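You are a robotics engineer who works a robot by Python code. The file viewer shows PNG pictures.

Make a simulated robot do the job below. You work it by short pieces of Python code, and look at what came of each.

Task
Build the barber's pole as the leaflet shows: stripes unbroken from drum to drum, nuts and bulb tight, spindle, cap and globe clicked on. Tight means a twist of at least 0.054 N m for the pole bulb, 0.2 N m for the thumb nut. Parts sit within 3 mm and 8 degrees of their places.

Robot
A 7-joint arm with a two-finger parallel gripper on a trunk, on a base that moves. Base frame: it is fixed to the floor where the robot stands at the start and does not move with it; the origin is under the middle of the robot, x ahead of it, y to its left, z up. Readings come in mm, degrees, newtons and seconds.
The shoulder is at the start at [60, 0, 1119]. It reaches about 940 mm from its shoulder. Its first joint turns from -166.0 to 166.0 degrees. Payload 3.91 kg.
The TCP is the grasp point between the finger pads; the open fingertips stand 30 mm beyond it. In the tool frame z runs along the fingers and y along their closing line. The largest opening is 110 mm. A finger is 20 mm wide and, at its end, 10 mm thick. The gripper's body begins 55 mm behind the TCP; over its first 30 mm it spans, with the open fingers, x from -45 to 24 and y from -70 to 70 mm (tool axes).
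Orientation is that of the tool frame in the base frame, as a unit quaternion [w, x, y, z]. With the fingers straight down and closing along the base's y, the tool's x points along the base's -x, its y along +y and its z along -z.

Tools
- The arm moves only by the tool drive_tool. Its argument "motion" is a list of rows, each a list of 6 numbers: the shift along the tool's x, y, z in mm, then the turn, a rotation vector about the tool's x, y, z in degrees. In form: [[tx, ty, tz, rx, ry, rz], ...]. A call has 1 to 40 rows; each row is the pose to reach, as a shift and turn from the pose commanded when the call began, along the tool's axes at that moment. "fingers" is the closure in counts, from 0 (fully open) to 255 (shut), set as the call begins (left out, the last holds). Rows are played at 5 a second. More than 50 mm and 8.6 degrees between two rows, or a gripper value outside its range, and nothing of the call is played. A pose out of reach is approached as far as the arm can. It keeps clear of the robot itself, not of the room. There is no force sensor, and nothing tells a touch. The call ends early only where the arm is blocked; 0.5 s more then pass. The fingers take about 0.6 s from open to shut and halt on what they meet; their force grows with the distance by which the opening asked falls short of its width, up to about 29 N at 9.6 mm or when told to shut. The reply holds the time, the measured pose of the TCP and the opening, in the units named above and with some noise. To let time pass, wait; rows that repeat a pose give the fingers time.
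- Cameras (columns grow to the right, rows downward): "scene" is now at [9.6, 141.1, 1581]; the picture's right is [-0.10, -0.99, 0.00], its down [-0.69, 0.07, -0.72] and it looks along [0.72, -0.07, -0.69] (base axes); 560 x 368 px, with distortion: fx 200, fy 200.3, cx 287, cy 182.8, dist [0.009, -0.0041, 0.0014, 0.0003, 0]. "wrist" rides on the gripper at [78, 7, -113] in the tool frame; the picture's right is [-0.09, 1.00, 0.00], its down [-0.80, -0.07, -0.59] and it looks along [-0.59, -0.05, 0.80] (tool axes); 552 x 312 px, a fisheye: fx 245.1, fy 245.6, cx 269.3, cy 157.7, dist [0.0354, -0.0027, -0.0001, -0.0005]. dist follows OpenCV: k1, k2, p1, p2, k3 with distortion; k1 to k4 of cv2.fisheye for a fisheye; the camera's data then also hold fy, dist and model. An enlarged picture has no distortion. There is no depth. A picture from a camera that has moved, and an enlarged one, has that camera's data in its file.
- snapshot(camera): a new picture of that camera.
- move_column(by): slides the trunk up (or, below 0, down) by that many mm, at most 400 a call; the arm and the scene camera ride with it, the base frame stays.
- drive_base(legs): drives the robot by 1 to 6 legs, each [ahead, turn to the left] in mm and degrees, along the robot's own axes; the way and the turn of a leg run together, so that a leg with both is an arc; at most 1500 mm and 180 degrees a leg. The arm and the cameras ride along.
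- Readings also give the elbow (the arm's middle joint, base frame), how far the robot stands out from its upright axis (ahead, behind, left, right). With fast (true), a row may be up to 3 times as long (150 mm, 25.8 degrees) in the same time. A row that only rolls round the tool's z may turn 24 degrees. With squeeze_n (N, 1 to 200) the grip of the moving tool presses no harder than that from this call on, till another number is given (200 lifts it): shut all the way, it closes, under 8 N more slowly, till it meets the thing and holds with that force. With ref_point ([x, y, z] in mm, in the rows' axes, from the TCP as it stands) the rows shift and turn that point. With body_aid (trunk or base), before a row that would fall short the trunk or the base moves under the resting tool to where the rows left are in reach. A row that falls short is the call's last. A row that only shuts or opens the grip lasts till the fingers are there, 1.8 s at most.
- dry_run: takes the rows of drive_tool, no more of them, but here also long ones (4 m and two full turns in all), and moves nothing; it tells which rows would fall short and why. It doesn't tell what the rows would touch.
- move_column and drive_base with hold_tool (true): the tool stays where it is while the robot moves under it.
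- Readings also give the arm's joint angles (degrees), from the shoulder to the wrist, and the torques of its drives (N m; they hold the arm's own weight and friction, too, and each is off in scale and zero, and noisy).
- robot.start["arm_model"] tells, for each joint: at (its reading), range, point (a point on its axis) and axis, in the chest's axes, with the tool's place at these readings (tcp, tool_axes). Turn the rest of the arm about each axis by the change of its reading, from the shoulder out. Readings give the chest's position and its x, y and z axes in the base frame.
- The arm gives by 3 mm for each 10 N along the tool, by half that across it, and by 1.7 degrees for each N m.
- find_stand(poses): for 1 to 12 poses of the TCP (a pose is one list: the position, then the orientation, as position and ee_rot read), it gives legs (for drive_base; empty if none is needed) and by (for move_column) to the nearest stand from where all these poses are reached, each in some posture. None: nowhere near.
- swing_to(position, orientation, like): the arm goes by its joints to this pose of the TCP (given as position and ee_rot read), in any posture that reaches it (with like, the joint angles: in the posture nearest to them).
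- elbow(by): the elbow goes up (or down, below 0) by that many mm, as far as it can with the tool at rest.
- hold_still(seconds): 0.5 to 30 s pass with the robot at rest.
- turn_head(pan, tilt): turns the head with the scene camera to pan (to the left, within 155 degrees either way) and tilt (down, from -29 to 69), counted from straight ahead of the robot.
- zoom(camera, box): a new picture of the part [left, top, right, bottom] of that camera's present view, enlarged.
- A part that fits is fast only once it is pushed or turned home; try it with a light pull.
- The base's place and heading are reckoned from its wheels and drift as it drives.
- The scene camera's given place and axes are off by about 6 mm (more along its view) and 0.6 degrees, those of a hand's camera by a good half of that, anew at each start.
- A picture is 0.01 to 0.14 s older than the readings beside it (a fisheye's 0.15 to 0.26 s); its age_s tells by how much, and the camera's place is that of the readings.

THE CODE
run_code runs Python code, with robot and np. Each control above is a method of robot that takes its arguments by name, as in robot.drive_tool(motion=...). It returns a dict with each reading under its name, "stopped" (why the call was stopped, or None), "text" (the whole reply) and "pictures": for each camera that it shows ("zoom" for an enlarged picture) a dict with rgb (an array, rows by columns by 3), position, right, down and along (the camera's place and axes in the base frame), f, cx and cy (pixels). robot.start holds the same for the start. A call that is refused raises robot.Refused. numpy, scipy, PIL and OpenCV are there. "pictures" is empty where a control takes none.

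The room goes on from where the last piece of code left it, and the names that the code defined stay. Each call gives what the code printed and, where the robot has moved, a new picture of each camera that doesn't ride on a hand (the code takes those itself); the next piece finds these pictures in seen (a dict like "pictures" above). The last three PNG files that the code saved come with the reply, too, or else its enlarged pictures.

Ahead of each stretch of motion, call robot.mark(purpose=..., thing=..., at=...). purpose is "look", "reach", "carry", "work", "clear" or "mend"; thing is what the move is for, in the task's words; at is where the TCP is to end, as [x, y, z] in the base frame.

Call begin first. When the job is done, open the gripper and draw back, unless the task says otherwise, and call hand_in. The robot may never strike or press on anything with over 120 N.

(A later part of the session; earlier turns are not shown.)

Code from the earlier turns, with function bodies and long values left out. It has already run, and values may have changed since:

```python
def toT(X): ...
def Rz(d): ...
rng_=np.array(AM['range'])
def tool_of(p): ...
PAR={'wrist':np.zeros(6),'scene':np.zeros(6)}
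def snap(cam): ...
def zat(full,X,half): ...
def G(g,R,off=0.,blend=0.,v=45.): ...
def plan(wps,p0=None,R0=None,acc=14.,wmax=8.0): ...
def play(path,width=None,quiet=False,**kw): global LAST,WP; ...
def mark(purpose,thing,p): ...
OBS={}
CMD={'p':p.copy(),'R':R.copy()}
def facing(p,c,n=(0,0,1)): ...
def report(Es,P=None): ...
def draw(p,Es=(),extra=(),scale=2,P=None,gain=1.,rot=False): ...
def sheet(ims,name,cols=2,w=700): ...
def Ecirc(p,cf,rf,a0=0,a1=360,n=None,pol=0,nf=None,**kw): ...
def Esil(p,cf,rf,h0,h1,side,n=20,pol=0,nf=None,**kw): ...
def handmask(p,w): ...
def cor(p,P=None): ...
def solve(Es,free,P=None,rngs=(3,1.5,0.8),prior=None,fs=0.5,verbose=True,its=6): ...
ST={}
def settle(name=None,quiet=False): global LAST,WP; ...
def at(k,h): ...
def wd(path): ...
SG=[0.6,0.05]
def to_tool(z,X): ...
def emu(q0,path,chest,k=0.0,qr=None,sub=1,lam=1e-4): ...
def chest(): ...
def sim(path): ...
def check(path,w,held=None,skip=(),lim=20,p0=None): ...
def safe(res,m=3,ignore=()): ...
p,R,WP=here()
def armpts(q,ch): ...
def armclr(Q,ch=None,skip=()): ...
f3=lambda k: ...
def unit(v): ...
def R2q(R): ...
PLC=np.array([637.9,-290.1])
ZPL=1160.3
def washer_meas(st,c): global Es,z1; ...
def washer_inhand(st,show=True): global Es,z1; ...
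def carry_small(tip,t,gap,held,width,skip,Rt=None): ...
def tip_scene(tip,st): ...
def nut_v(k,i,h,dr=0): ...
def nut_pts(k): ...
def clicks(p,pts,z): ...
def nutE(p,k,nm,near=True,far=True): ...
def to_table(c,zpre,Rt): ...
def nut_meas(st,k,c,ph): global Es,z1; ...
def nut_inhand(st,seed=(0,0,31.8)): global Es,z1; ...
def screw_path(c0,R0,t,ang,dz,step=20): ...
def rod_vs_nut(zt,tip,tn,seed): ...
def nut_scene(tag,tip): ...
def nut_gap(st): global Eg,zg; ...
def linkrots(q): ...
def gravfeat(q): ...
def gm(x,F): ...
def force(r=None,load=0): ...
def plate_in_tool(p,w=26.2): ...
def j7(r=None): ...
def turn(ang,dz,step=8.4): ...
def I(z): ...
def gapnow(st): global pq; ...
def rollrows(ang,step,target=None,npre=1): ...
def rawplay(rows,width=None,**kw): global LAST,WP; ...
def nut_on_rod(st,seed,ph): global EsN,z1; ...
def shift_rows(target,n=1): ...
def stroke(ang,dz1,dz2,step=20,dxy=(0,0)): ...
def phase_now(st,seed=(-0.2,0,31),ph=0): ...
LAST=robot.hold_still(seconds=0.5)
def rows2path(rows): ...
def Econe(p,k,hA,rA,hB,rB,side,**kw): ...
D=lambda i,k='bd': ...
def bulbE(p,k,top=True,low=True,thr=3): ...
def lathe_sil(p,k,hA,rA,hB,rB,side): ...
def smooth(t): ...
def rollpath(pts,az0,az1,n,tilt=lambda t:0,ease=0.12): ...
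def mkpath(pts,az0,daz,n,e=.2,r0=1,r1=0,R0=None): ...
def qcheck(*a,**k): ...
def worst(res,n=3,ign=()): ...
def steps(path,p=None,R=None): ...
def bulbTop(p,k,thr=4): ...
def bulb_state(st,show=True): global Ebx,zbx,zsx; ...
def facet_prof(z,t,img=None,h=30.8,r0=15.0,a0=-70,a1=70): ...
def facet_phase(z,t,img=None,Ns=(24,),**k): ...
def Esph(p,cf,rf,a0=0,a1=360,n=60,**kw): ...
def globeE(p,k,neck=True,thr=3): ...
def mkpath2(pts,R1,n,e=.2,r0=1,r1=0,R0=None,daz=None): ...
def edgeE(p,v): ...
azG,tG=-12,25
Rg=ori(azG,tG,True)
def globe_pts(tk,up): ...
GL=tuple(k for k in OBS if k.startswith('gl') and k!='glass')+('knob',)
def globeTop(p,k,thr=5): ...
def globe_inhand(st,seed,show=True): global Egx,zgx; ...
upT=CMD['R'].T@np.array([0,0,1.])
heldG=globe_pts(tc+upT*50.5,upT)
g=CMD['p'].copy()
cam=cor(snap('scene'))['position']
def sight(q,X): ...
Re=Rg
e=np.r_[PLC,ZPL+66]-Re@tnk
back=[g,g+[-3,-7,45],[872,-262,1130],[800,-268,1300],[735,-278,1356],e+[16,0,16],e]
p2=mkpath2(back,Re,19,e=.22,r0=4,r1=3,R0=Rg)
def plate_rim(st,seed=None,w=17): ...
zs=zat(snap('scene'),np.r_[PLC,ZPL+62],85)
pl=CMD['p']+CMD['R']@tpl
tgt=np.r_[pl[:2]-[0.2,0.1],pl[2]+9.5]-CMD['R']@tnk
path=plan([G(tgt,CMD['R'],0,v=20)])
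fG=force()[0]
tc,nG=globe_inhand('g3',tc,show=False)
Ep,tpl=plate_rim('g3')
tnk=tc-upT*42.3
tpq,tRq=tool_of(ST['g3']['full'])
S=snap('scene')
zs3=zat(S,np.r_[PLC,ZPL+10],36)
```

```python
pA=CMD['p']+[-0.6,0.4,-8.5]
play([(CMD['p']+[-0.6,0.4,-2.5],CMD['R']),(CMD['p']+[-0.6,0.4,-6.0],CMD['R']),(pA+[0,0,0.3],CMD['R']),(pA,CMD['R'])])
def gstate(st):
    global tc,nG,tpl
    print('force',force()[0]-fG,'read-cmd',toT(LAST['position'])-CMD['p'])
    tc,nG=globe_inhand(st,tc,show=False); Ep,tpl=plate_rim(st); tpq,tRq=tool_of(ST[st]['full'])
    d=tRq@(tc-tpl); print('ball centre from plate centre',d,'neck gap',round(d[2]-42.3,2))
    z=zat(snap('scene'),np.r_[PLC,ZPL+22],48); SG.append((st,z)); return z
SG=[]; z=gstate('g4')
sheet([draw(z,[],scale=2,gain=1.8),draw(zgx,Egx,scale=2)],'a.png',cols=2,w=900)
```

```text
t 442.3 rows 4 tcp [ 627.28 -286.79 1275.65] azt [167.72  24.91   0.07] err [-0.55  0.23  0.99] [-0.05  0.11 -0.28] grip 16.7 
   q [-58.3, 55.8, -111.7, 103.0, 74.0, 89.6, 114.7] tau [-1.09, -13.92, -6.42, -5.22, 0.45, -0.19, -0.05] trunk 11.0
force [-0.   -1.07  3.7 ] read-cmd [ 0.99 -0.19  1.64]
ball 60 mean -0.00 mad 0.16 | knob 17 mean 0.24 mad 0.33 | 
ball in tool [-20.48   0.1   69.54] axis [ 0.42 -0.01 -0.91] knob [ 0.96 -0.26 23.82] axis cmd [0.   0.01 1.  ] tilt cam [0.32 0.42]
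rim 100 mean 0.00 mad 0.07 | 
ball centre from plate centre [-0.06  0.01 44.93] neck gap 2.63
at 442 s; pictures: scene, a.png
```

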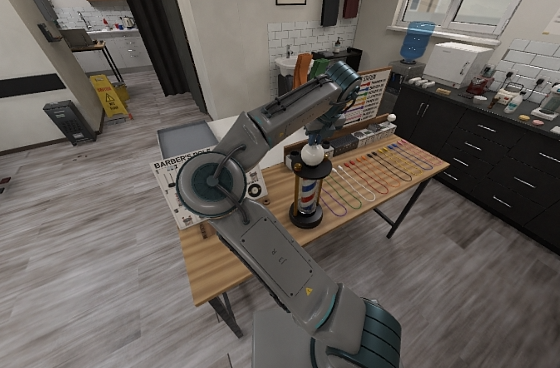

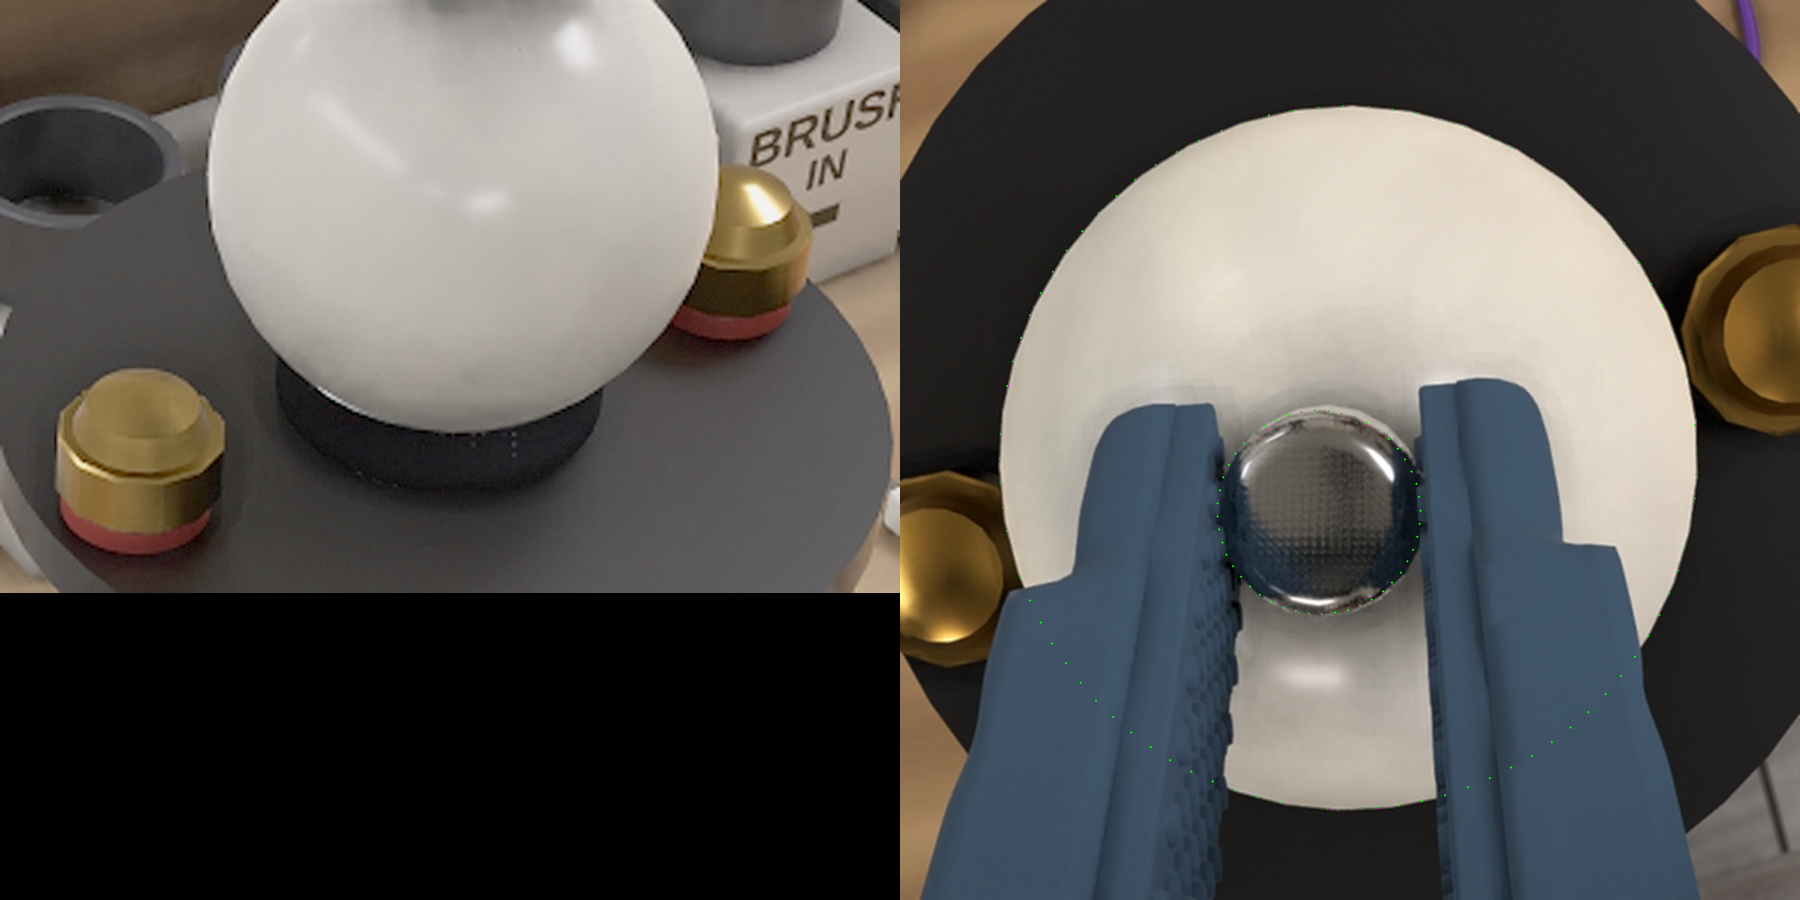

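```python
fw=np.array([np.cos(np.radians(azG)),np.sin(np.radians(azG)),0])
mark('work','globe',pA-[0,0,2])
play([(pA+fw*0.2*d-[0,0,d],CMD['R']) for d in (1.7,3.4,5.0,5.0)])
z=gstate('g5')
sheet([draw(z,[],scale=2,gain=1.8),draw(zgx,Egx,scale=2)],'a.png',cols=2,w=900)
```

```text
t 443.2 rows 4 tcp [ 627.22 -287.99 1275.41] azt [167.69  25.29  -0.05] err [-1.59 -0.76  5.75] [-0.02 -0.3  -0.31] grip 16.7 
   q [-58.3, 55.7, -111.6, 103.4, 74.3, 89.3, 114.5] tau [-1.61, -11.96, -2.57, -3.15, -0.35, 0.34, -0.04] trunk 11.0
force [-0.06 -1.93 13.5 ] read-cmd [-1.56 -0.05  4.34]
ball 59 mean 0.01 mad 0.18 | knob 17 mean 0.13 mad 0.20 | 
ball in tool [-20.73  -0.09  69.43] axis [ 0.43 -0.   -0.9 ] knob [ 0.98 -0.23 23.84] axis cmd [0.01 0.   1.  ] tilt cam [0.19 0.07]
rim 99 mean 0.02 mad 0.06 | 
ball centre from plate centre [-0.59 -0.39 43.38] neck gap 1.08
at 443 s; pictures: scene, a.png
```

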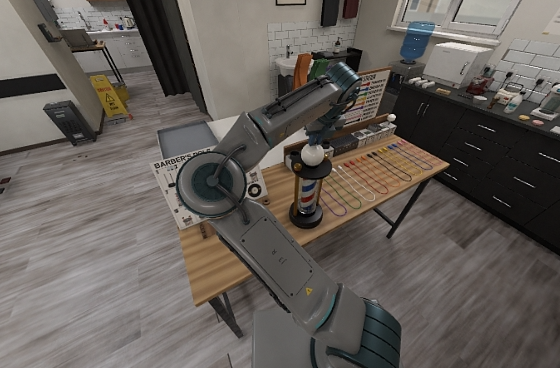

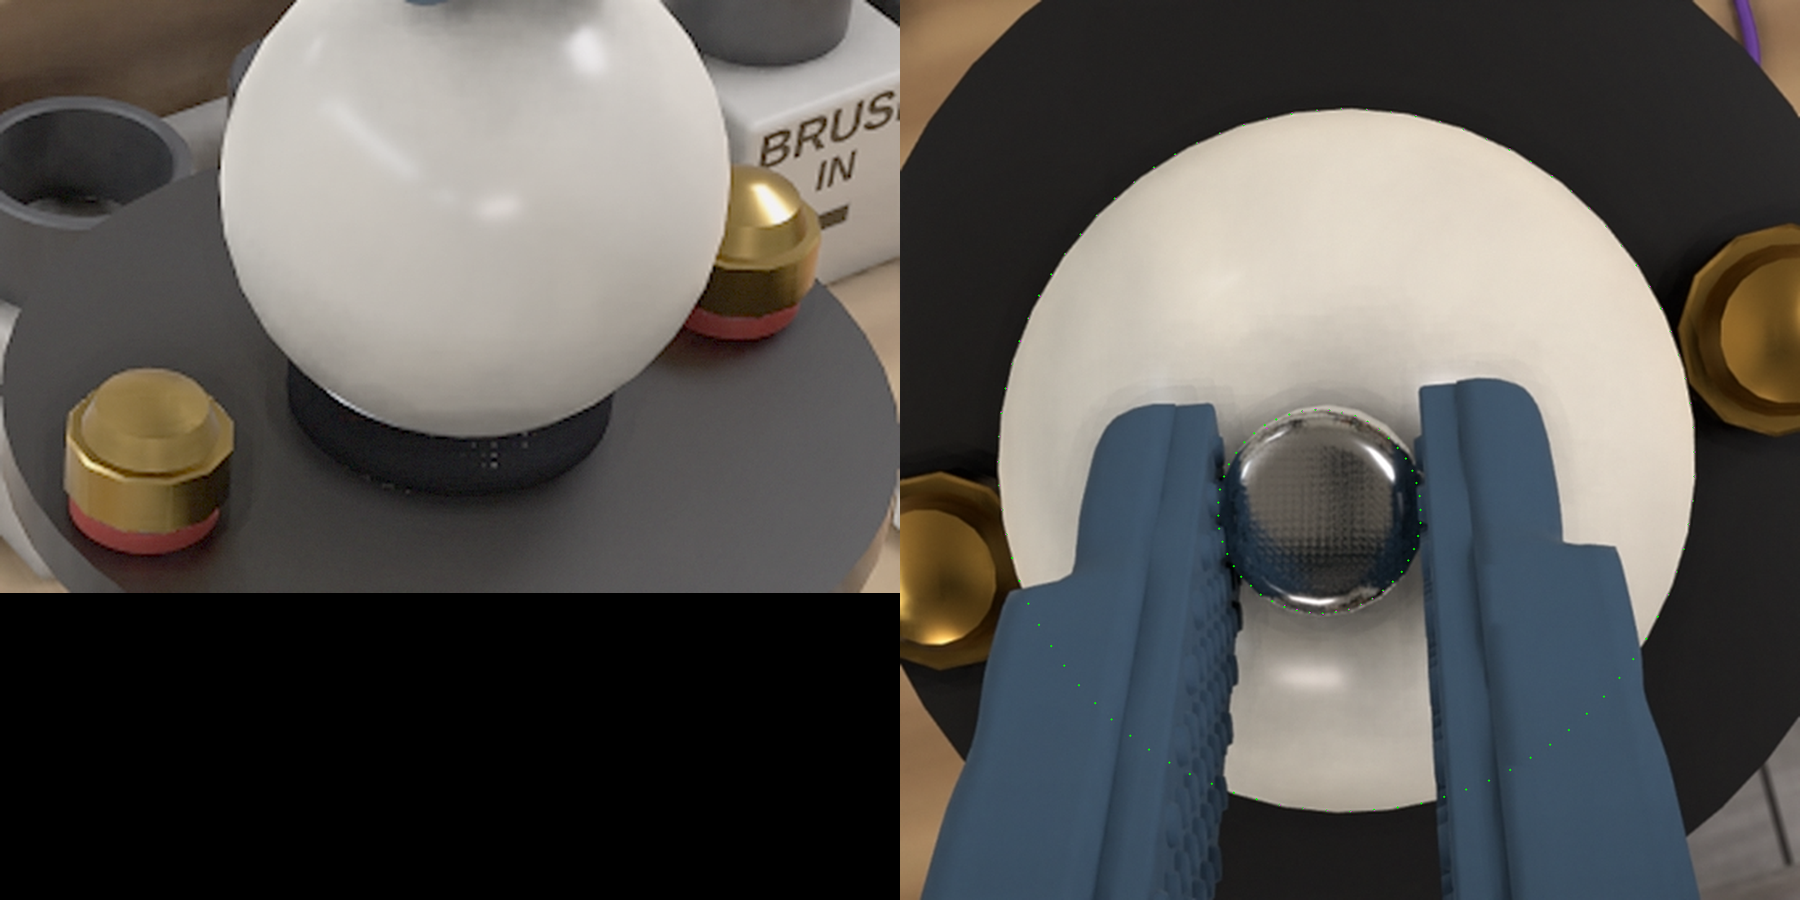

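```python
PAR['gq']=np.r_[PLC,ZPL+66+42.3,0,0]; a=facing(zs,PAR['gq'][:3])
E1=[Esph(zs,lambda P:P['gq'][:3],lambda P:P['gr'][0],n=90,thr=5,name='ball')]; PAR['gr']=np.array([40.1])
solve(E1,[('gq',[0,1]),'gr'],rngs=(4,2,1,.6),verbose=False); report(E1); print(PAR['gq'],PAR['gr'])
PAR['gn']=np.array([26.2,-42.3])
E2=[Ecirc(zs,at('gq',D(1,'gn')),D(0,'gn'),a-85,a+85,n=50,thr=4,name='nb')]+[Esil(zs,at('gq',0),D(0,'gn'),-41,-34,s_,n=8,thr=3,name='ns') for s_ in (1,-1)]
solve(E2,['gn'],rngs=(1.5,1,.6),verbose=False); report(E2); print(PAR['gn'])
def scene_height(z):
    PAR['pr']=np.r_[PLC,ZPL]; a=facing(z,PAR['pr'])
    Er=[Ecirc(z,f3('pr'),lambda P:74.,a+60,a+300,n=90,thr=6,name='rim')]+[Ecirc(z,lambda P,o=o:P['pr']+o,lambda P:12.,a-70,a+70,n=16,thr=3,name='w') for o in ()]
    solve(Er,[('pr',[0,1])],rngs=(4,2,1,.6),verbose=False)
    PAR['gq']=np.r_[PAR['pr']+[0,0,43],0,0]; E1=[Esph(z,lambda P:P['gq'][:3],lambda P:PAR['gr'][0],n=90,thr=5,name='ball')]
    d=unit(np.r_[(PAR['pr']-cor(z)['position'])[:2],0]); lat=np.cross([0,0,1],d); PAR['gz']=np.array([0.,43.])
    E1=[Esph(z,lambda P:P['pr']+lat*P['gz'][0]+[0,0,P['gz'][1]],lambda P:PAR['gr'][0],n=90,thr=5,name='ball')]
    solve(E1,['gz'],rngs=(3,1.5,.8,.5),verbose=False); report(Er+E1); print('ball above plate',PAR['gz'],'gap',round(PAR['gz'][1]+PAR['gn'][1],2)); return Er+E1
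zz=zat(snap('scene'),np.r_[PLC,ZPL+25],82); E3=scene_height(zz)
sheet([draw(zs,E1+E2,scale=2),draw(zz,E3,scale=2,gain=1.3)],'a.png',cols=2,w=950)
```

```text
ball 77 mean -0.02 mad 0.11 | 
[ 638.74 -292.1  1268.6     0.      0.  ] [40.16]
nb 49 mean -0.00 mad 0.14 | ns 7 mean -0.34 mad 0.34 | ns 7 mean 0.63 mad 0.67 | 
[ 26.94 -42.56]
rim 50 mean -0.52 mad 0.52 | ball 77 mean 0.03 mad 0.17 | 
ball above plate [ 0.15 43.32] gap 0.76
at 443 s; pictures: a.png
```

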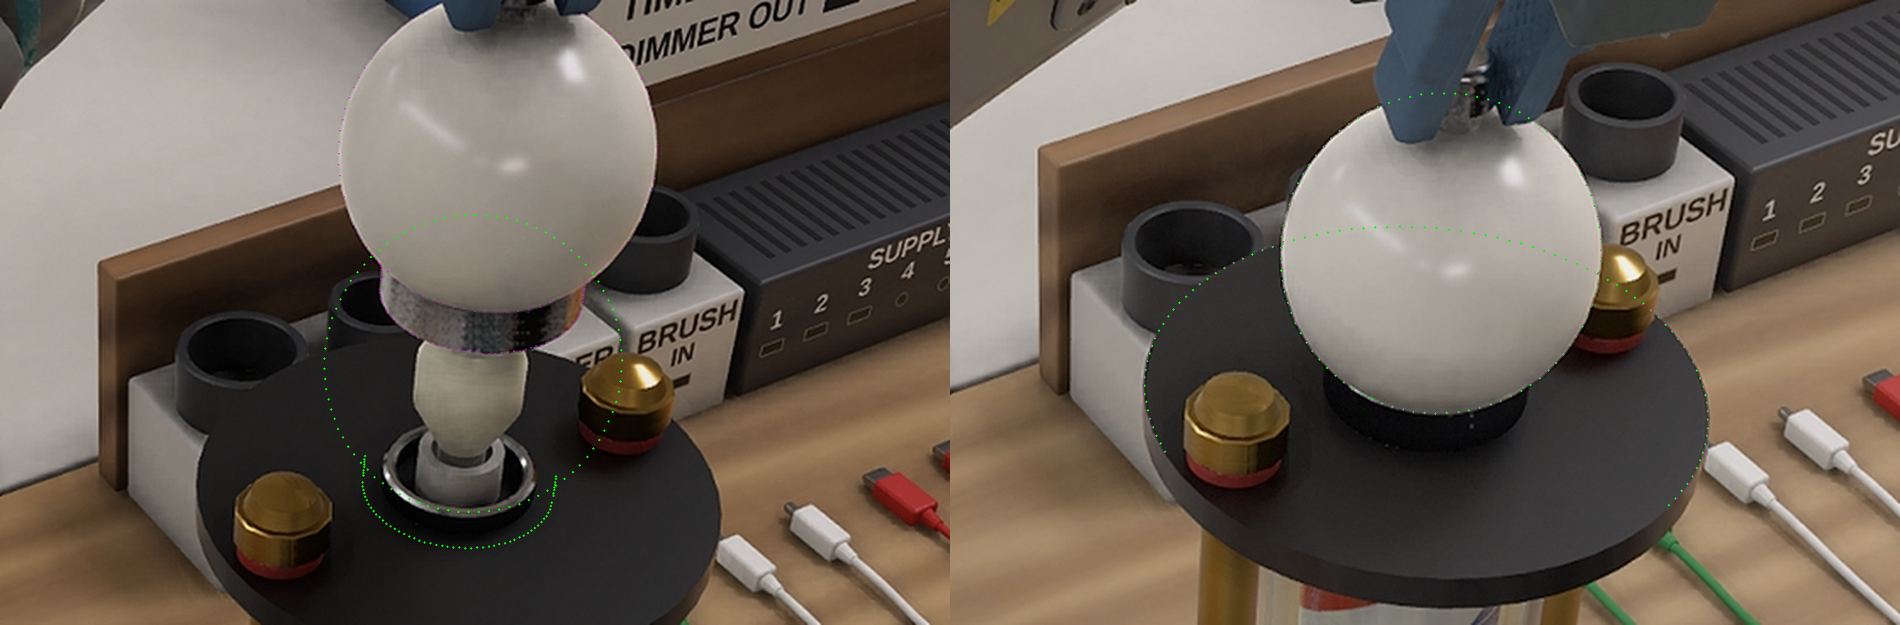

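```python
play([(pA+fw*0.25*d-[0,0,d],CMD['R']) for d in (6.2,7.2,7.2)])
z=gstate('g6')
zz=zat(snap('scene'),np.r_[PLC,ZPL+25],82); E3=scene_height(zz)
sheet([draw(z,[],scale=2,gain=1.8),draw(zgx,Egx,scale=2)],'a.png',cols=2,w=900)
```

```text
t 443.9 rows 3 tcp [ 627.13 -287.36 1275.01] azt [167.7   25.58  -0.05] err [-2.47  0.03  7.55] [-0.07 -0.57 -0.3 ] grip 16.7 
   q [-58.4, 55.7, -111.6, 103.5, 74.5, 89.2, 114.4] tau [-1.25, -10.65, -1.28, -2.11, -0.92, 0.59, 0.01] trunk 11.0
force [ 0.56 -1.72 17.42] read-cmd [-2.43  0.16  6.44]
ball 59 mean 0.01 mad 0.19 | knob 17 mean 0.05 mad 0.33 | 
ball in tool [-20.84  -0.07  69.14] axis [ 0.43 -0.   -0.9 ] knob [ 1.03 -0.18 23.63] axis cmd [ 0.01 -0.    1.  ] tilt cam [0.11 0.05]
rim 99 mean 0.01 mad 0.07 | 
ball centre from plate centre [-0.73 -0.48 43.59] neck gap 1.29
rim 50 mean -0.49 mad 0.49 | ball 79 mean 0.04 mad 0.20 | 
ball above plate [ 0.06 43.27] gap 0.7
at 444 s; pictures: scene, a.png
```

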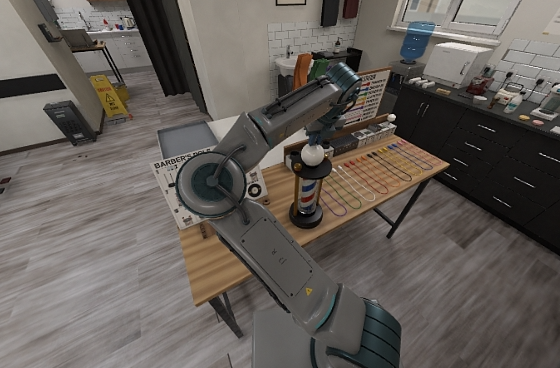

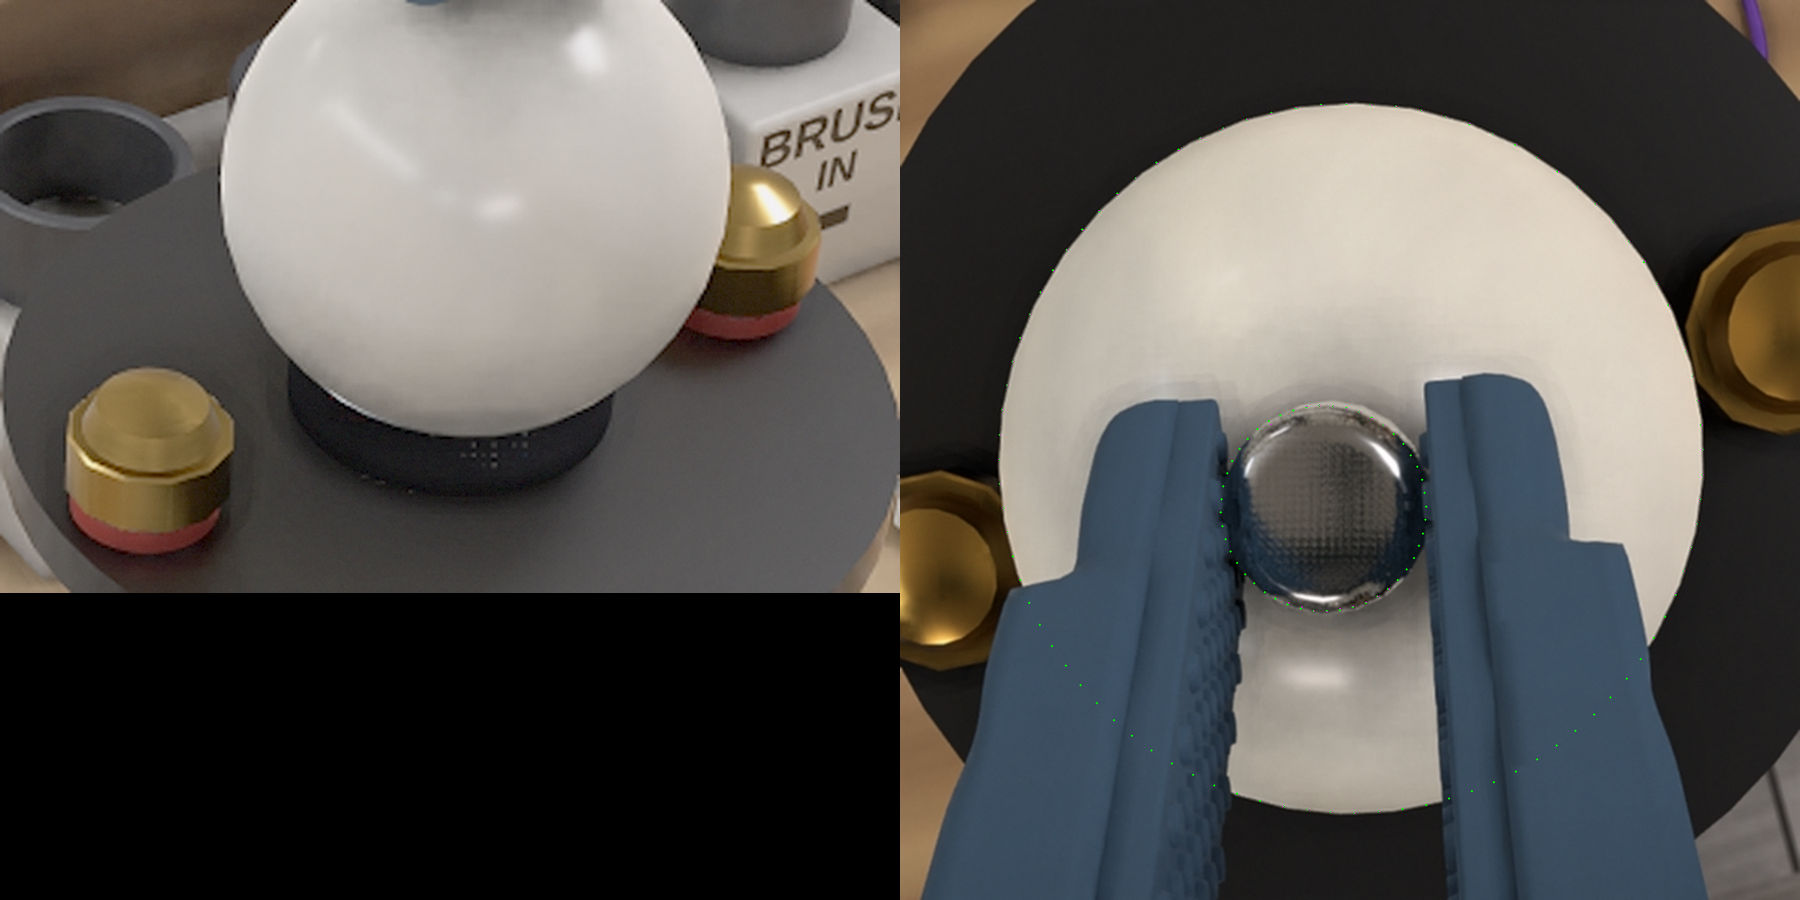

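```python
pN=pA+[0,0,1.1]
play([(pA+fw*0.25*3.5-[0,0,3.5],CMD['R']),(pN,CMD['R']),(pN+[0,0,1.7]-fw*0.3,CMD['R']),(pN+[0,0,1.7]-fw*0.3,CMD['R']),(pN+[0,0,1.7]-fw*0.3,CMD['R'])])
z=gstate('g7')
zz=zat(snap('scene'),np.r_[PLC,ZPL+25],82); E3=scene_height(zz)
sheet([draw(z,[],scale=2,gain=1.8),draw(zgx,Egx,scale=2)],'a.png',cols=2,w=900)
```

```text
t 445.0 rows 5 tcp [ 628.31 -288.15 1275.86] azt [167.7   24.66  -0.01] err [ 0.77 -1.2  -1.6 ] [ 0.08  0.33 -0.3 ] grip 16.7 
   q [-58.1, 56.1, -111.9, 103.0, 74.1, 90.1, 114.6] tau [-2.05, -15.18, -8.26, -7.47, 1.64, -0.15, 0.05] trunk 11.0
force [-2.82 -2.31 -3.43] read-cmd [ 0.03 -0.35 -3.36]
ball 60 mean -0.01 mad 0.18 | knob 18 mean 0.15 mad 0.46 | 
ball in tool [-20.34  -0.13  69.6 ] axis [ 0.42 -0.   -0.91] knob [ 0.94 -0.23 23.8 ] axis cmd [-0.  0.  1.] tilt cam [0.27 0.04]
rim 99 mean 0.02 mad 0.05 | 
ball centre from plate centre [-0.48 -0.42 43.41] neck gap 1.11
rim 50 mean -0.56 mad 0.57 | ball 77 mean -0.03 mad 0.18 | 
ball above plate [ 0.06 43.17] gap 0.61
at 445 s; pictures: scene, a.png
```

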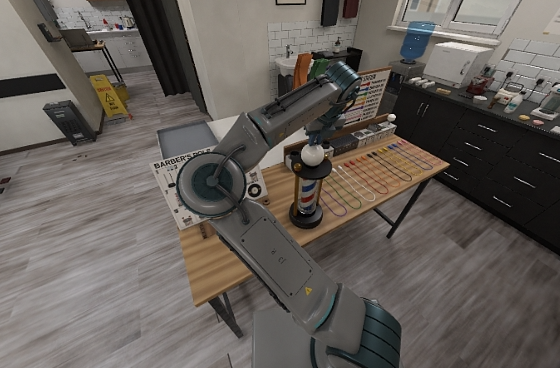

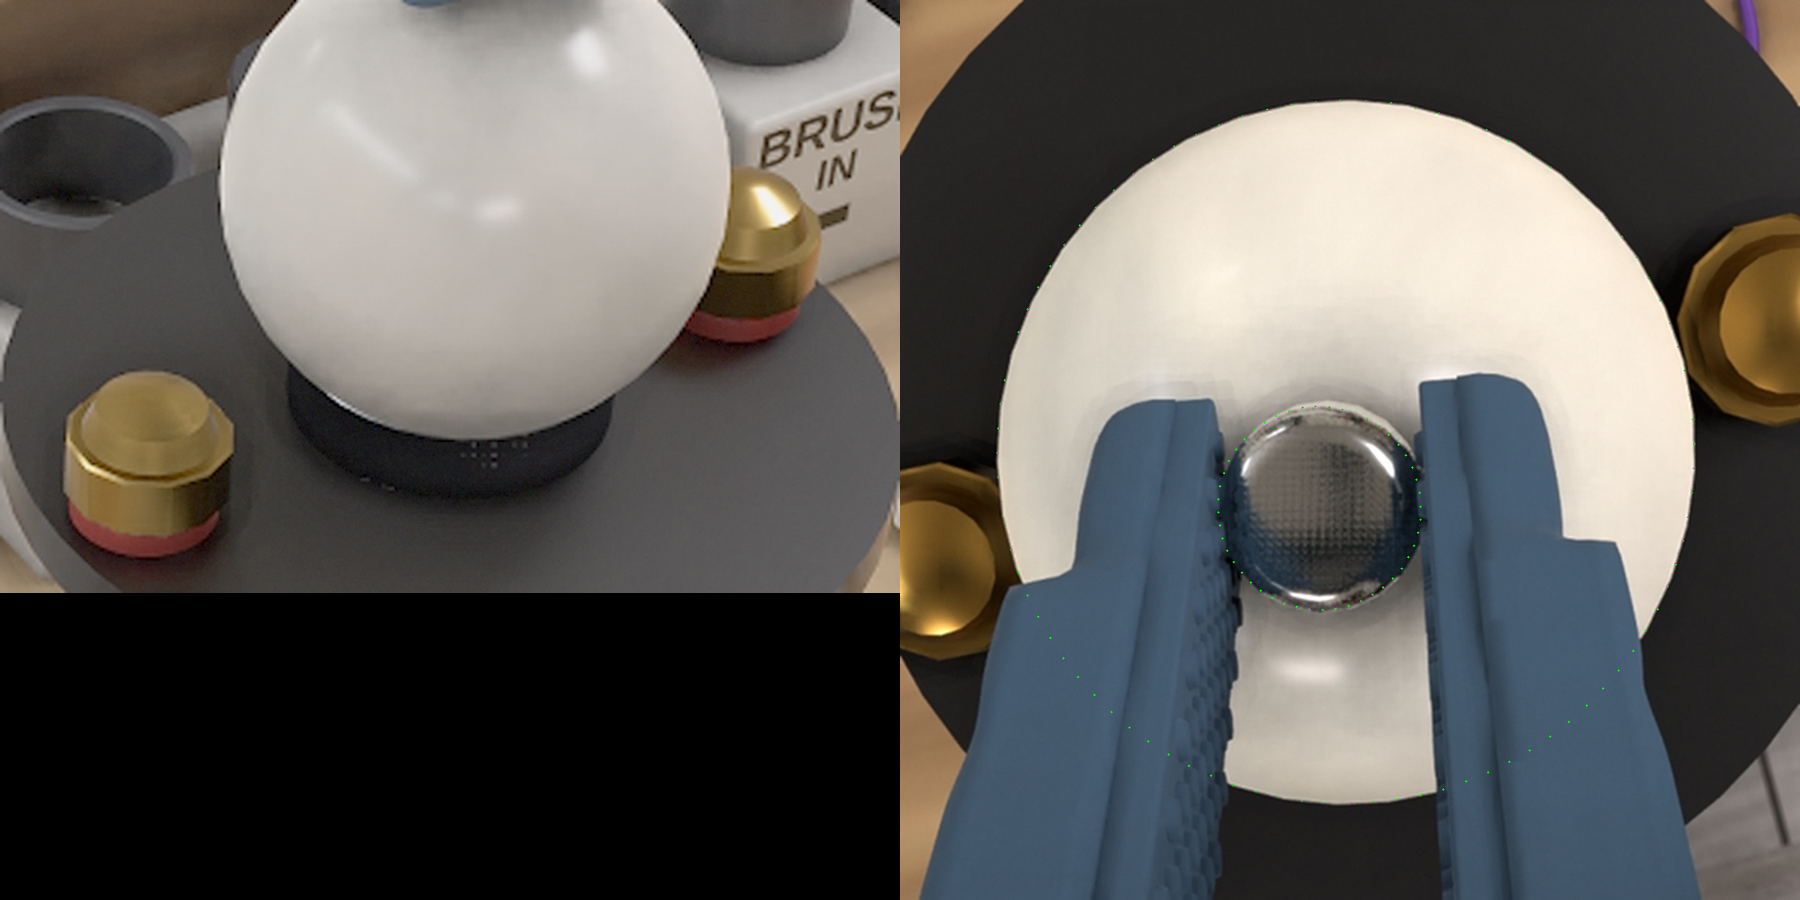

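```python
pP=CMD['p']+[-0.7,-0.45,0.8]
play([(pP,CMD['R'])]*3)
z=gstate('g8')
zz=zat(snap('scene'),np.r_[PLC,ZPL+25],82); E3=scene_height(zz)
sheet([draw(z,[],scale=2,gain=1.8),draw(zgx,Egx,scale=2)],'a.png',cols=2,w=900)
```

```text
t 445.7 rows 3 tcp [ 628.35 -288.17 1275.87] azt [167.71  24.64  -0.02] err [ 1.51 -0.76 -2.39] [ 0.09  0.35 -0.29] grip 16.7 
   q [-58.1, 56.1, -112.0, 103.1, 74.1, 90.1, 114.6] tau [-1.0, -16.89, -9.51, -7.87, 1.64, -0.25, 0.03] trunk 11.0
force [-1.77 -0.26 -7.08] read-cmd [ 0.73  0.1  -4.16]
ball 60 mean -0.02 mad 0.18 | knob 17 mean 0.25 mad 0.30 | 
ball in tool [-20.25  -0.07  69.41] axis [ 0.42 -0.   -0.91] knob [ 1.02 -0.26 23.61] axis cmd [-0.  0.  1.] tilt cam [0.31 0.13]
rim 99 mean 0.01 mad 0.07 | 
ball centre from plate centre [-0.56 -0.46 43.61] neck gap 1.31
rim 51 mean -0.56 mad 0.56 | ball 80 mean -0.00 mad 0.16 | 
ball above plate [ 0.19 43.45] gap 0.89
at 446 s; pictures: scene, a.png
```

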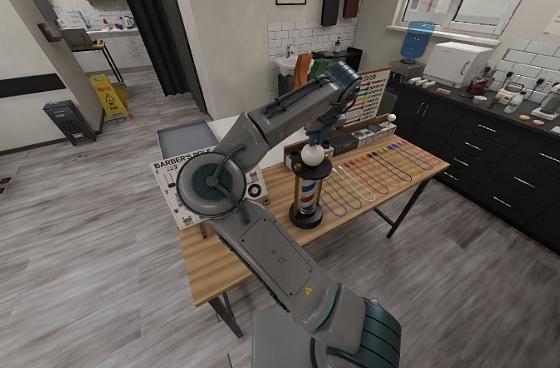

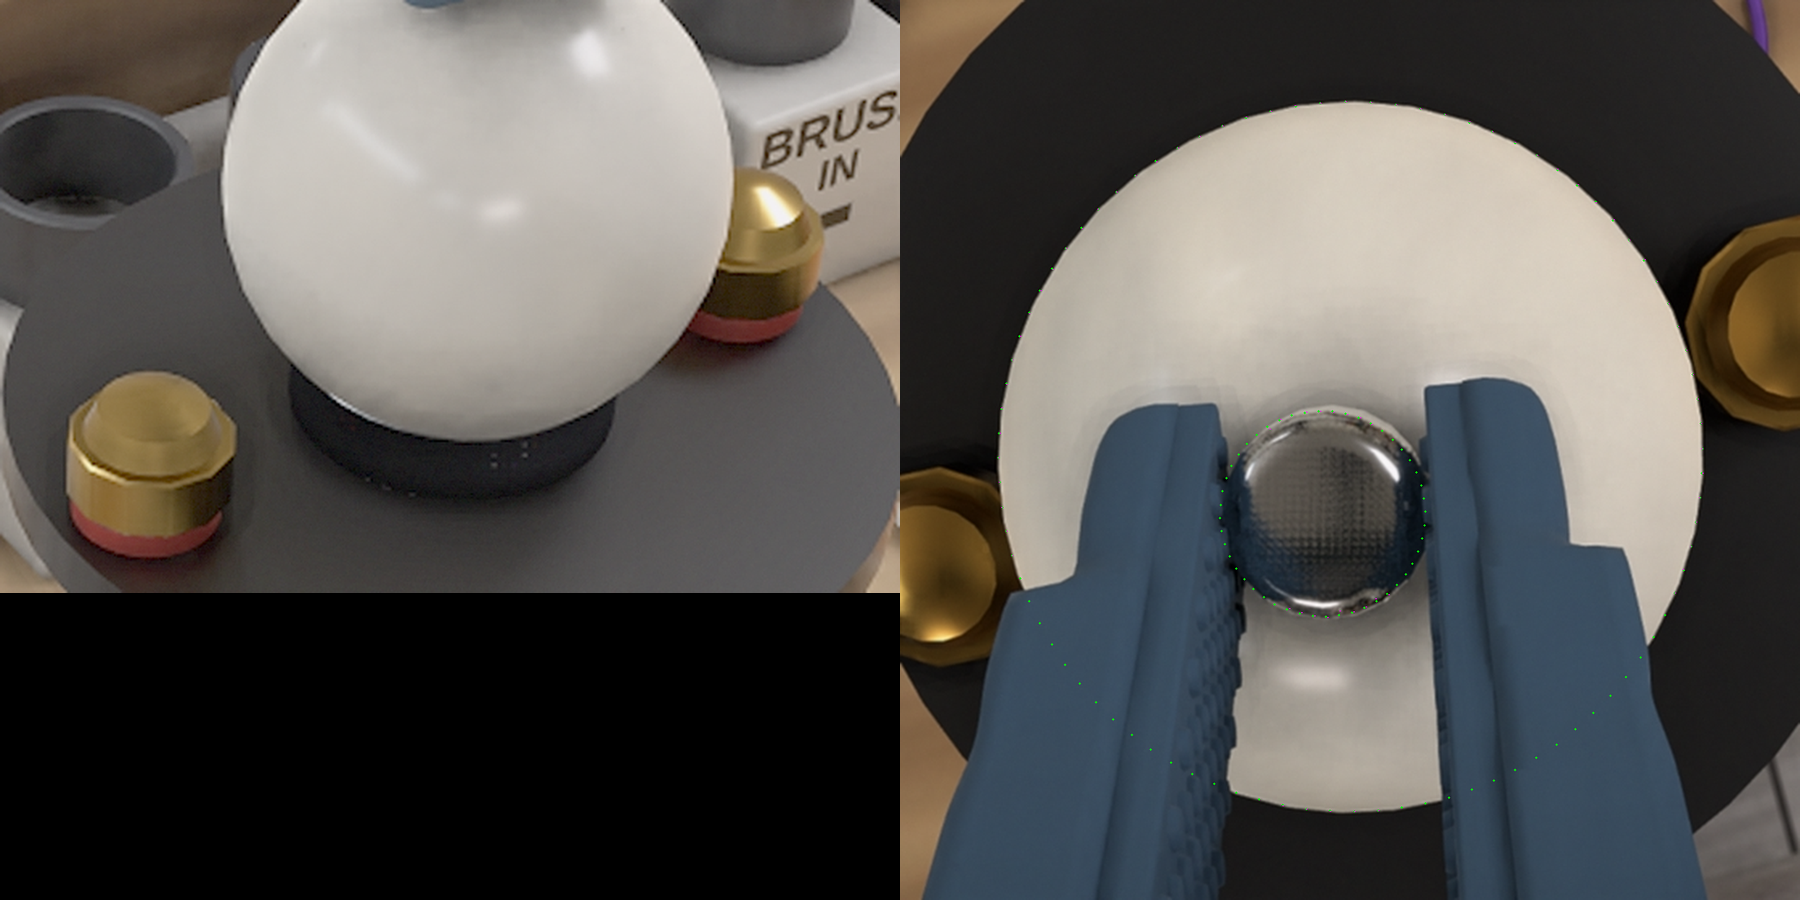

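```python
OBS['globeP']=('cyl',*PLC,40,ZPL,ZPL+72); OBS['globeT']=('cyl',*PLC,25,ZPL,ZPL+82); OBS['knobP']=('cyl',*PLC,8.7,ZPL,ZPL+102)
p0=CMD['p'].copy(); zt_=CMD['R'][:,2]
end=p0+np.array([-95,25,105])
path=plan([G(p0-zt_*45,CMD['R'],0,blend=25,v=30),G(end,CMD['R'],0,v=40)])
Q=emu(LAST['joint angles'],path,chest()); print(sim(path),armclr(Q),round(sight(Q[-1],np.r_[PLC,ZPL+50]))); res=check(path,70,lim=30); safe(res,3)
assert np.minimum(Q-rng_[:,0],rng_[:,1]-Q).min()>3
mark('clear','globe',end)
play([(p0-[0,0,1.0],CMD['R'])],70,squeeze_n=200)
assert LAST['grip_width']>30
play(path)
S=snap('scene'); zA=zat(S,np.r_[PLC,1065],215); zB=zat(S,np.r_[PLC,ZPL+25],82); E3=scene_height(zB)
zC=zat(S,np.r_[PLC,1020],95)
sheet([I(zA),I(zB),I(zC),I(WP)],'a.png',cols=2,w=950)
```

```text
q [ -65.   48. -130.  102.   62.  101.  113.] dq 4 margin 14 [((169, 0), 'knobP'), ((181, 0), 'globeT'), ((184, 0), 'globeP')] 13
rows 7 clear: fing-globeT 17.0@0, fing-globeP 22.4@0, fing-knobP 26.0@0
t 446.6 rows 1 tcp [ 627.84 -287.28 1279.01] azt [168.05  24.98   0.17] err [1.   0.13 1.75] [-0.16  0.05  0.05] grip 69.6 
   q [-58.3, 56.0, -112.1, 103.1, 74.1, 90.0, 114.3] tau [-0.68, -14.54, -6.66, -5.79, 0.57, -0.27, 0.03] trunk 11.0
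t 448.4 rows 7 tcp [ 531.75 -261.87 1383.02] azt [167.93  24.96   0.18] err [-0.09  0.54 -0.24] [-0.17  0.07 -0.07] grip 69.6 
   q [-70.5, 44.0, -127.9, 101.7, 57.8, 95.5, 115.8] tau [-0.03, -9.91, -4.74, -6.87, 0.58, -0.16, -0.01] trunk 11.0
rim 49 mean -0.59 mad 0.60 | ball 89 mean -0.04 mad 0.19 | 
ball above plate [ 0.08 43.3 ] gap 0.74
at 448 s; pictures: scene, a.png
```

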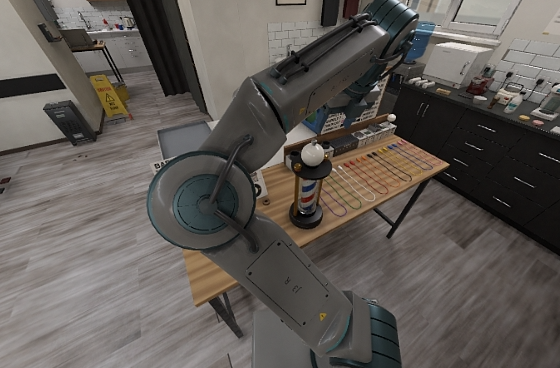

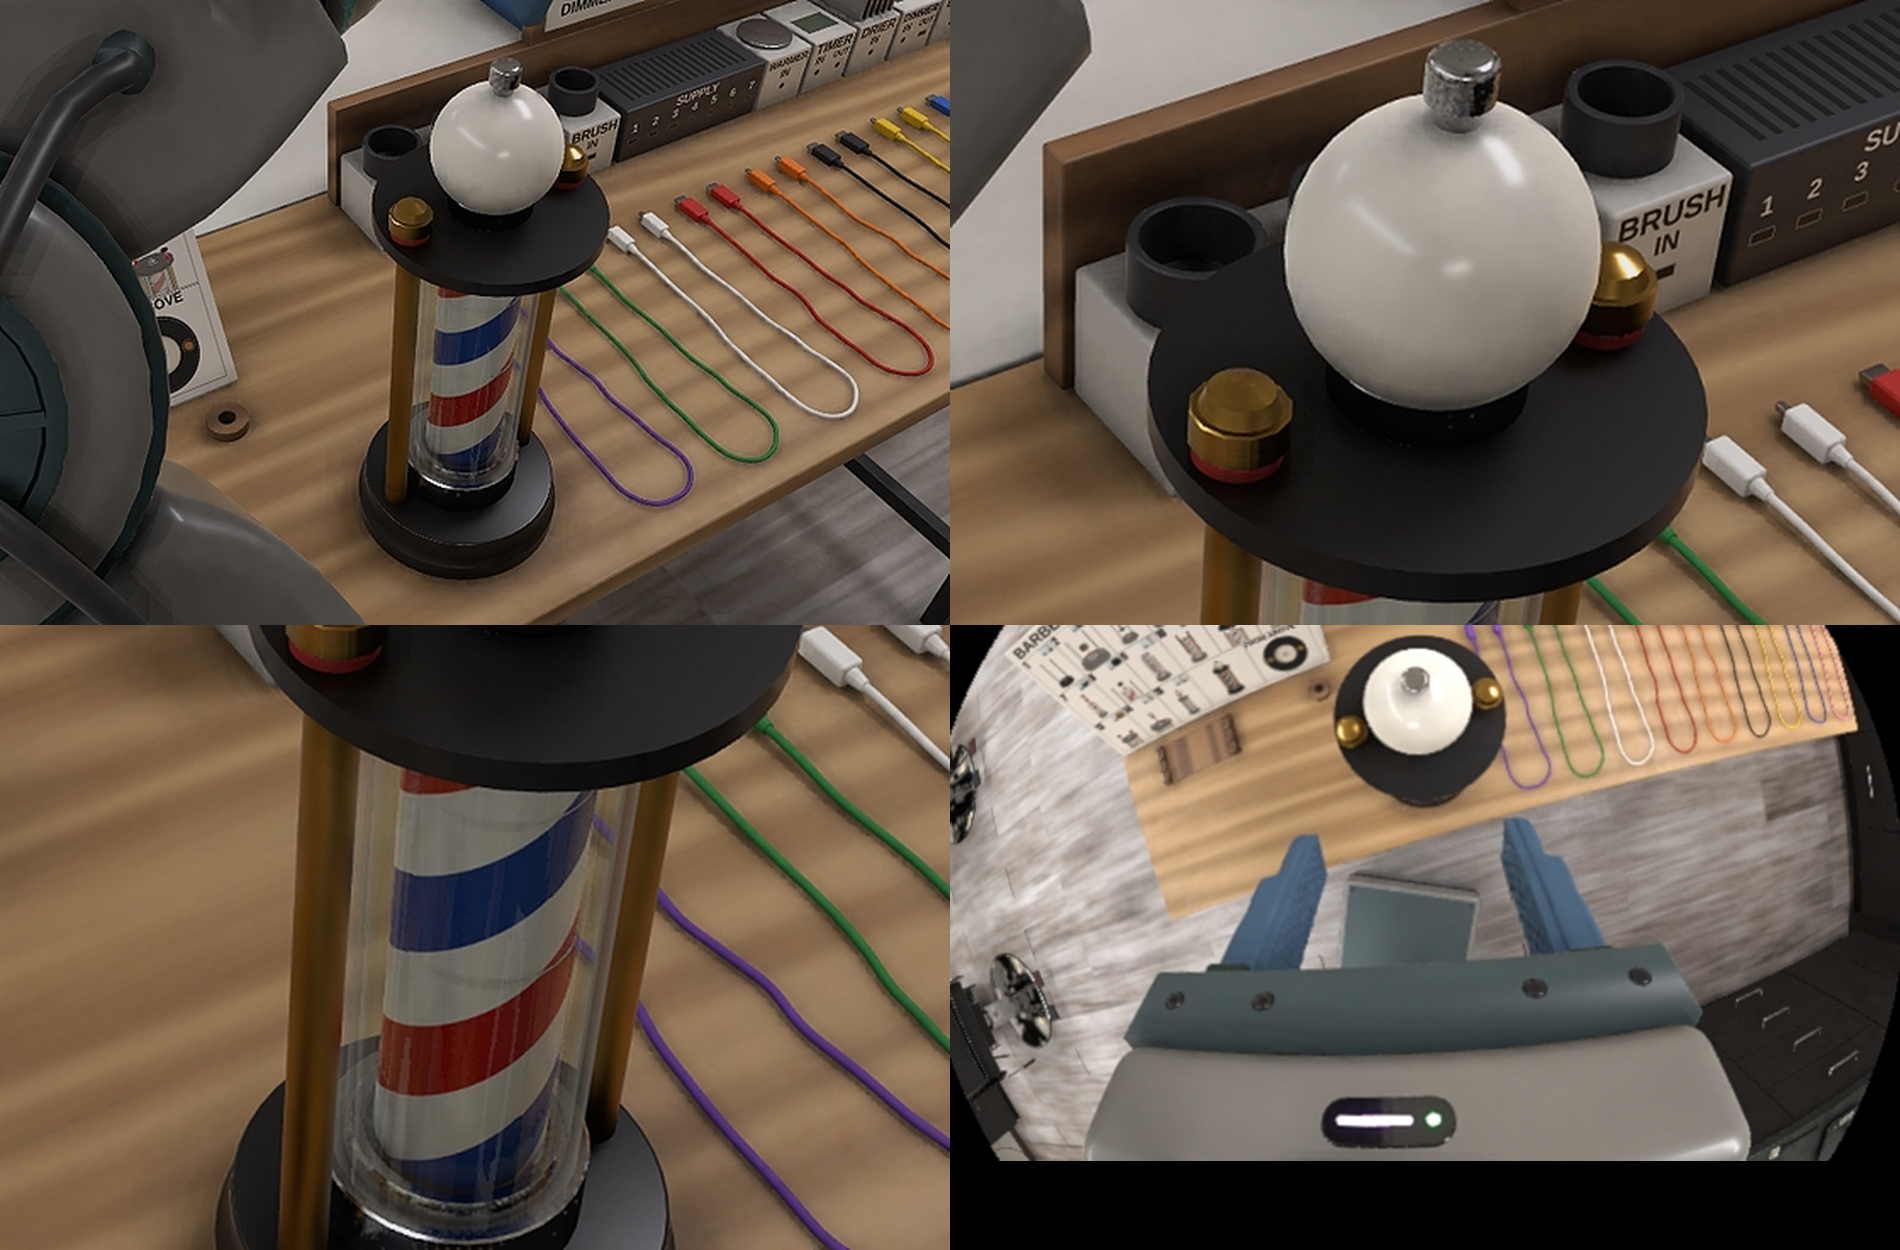

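```python
S=snap('scene')
za=zat(S,np.r_[PLC[0]-22,PLC[1]+18,1060],40); zb=zat(S,np.r_[PLC[0]-22,PLC[1]+18,985],42)
sheet([draw(za,[],scale=2,gain=1.5),draw(zb,[],scale=2,gain=1.5)],'a.png',cols=2,w=950)
print(OBS['stack'])
```

```text
('cyl', np.float64(637.0), np.float64(-290.1), 28, 860.8, 1126.3)
at 448 s; pictures: a.png
```

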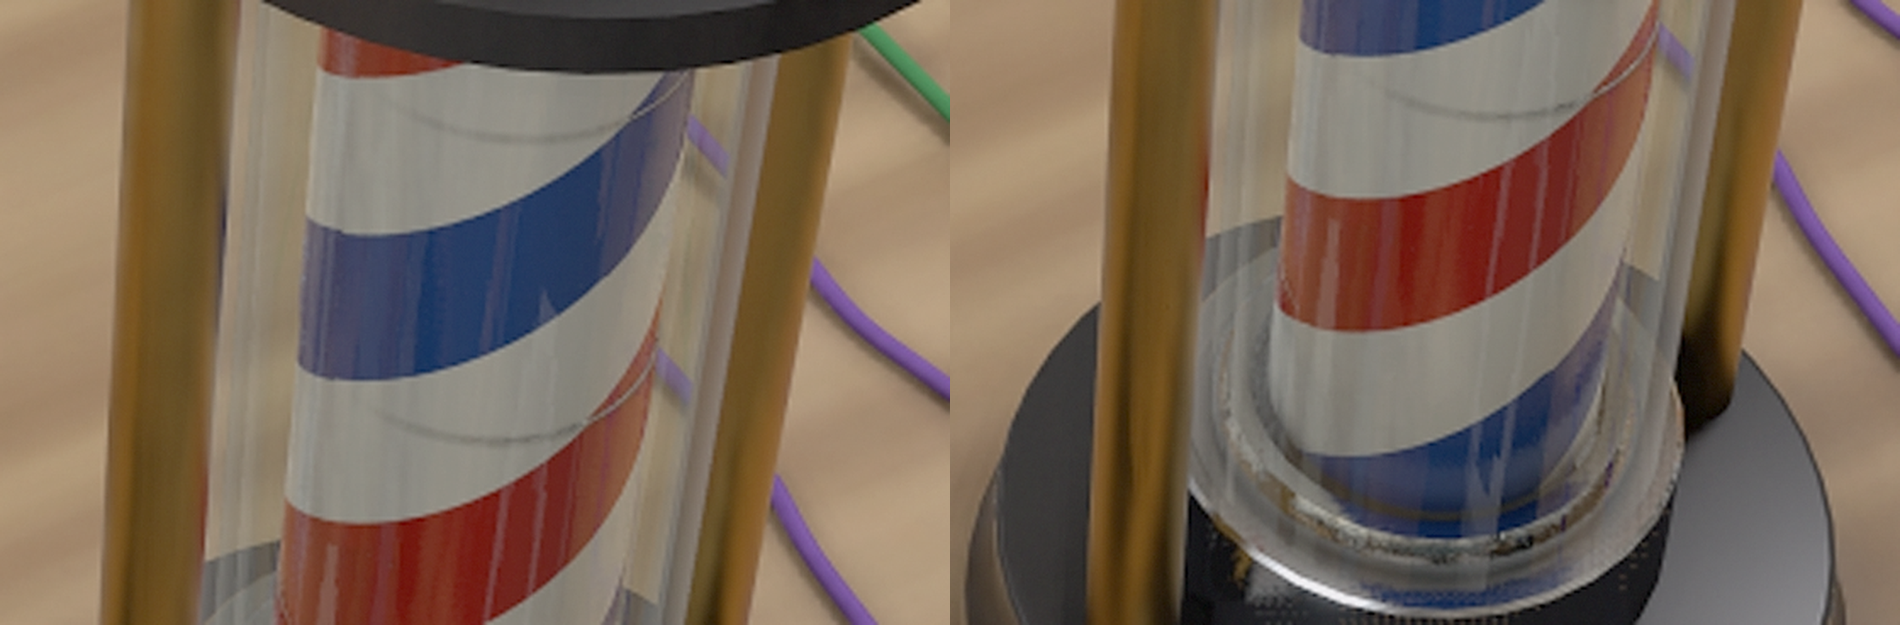

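Request:
hand_in()

```text
Handed in.
```

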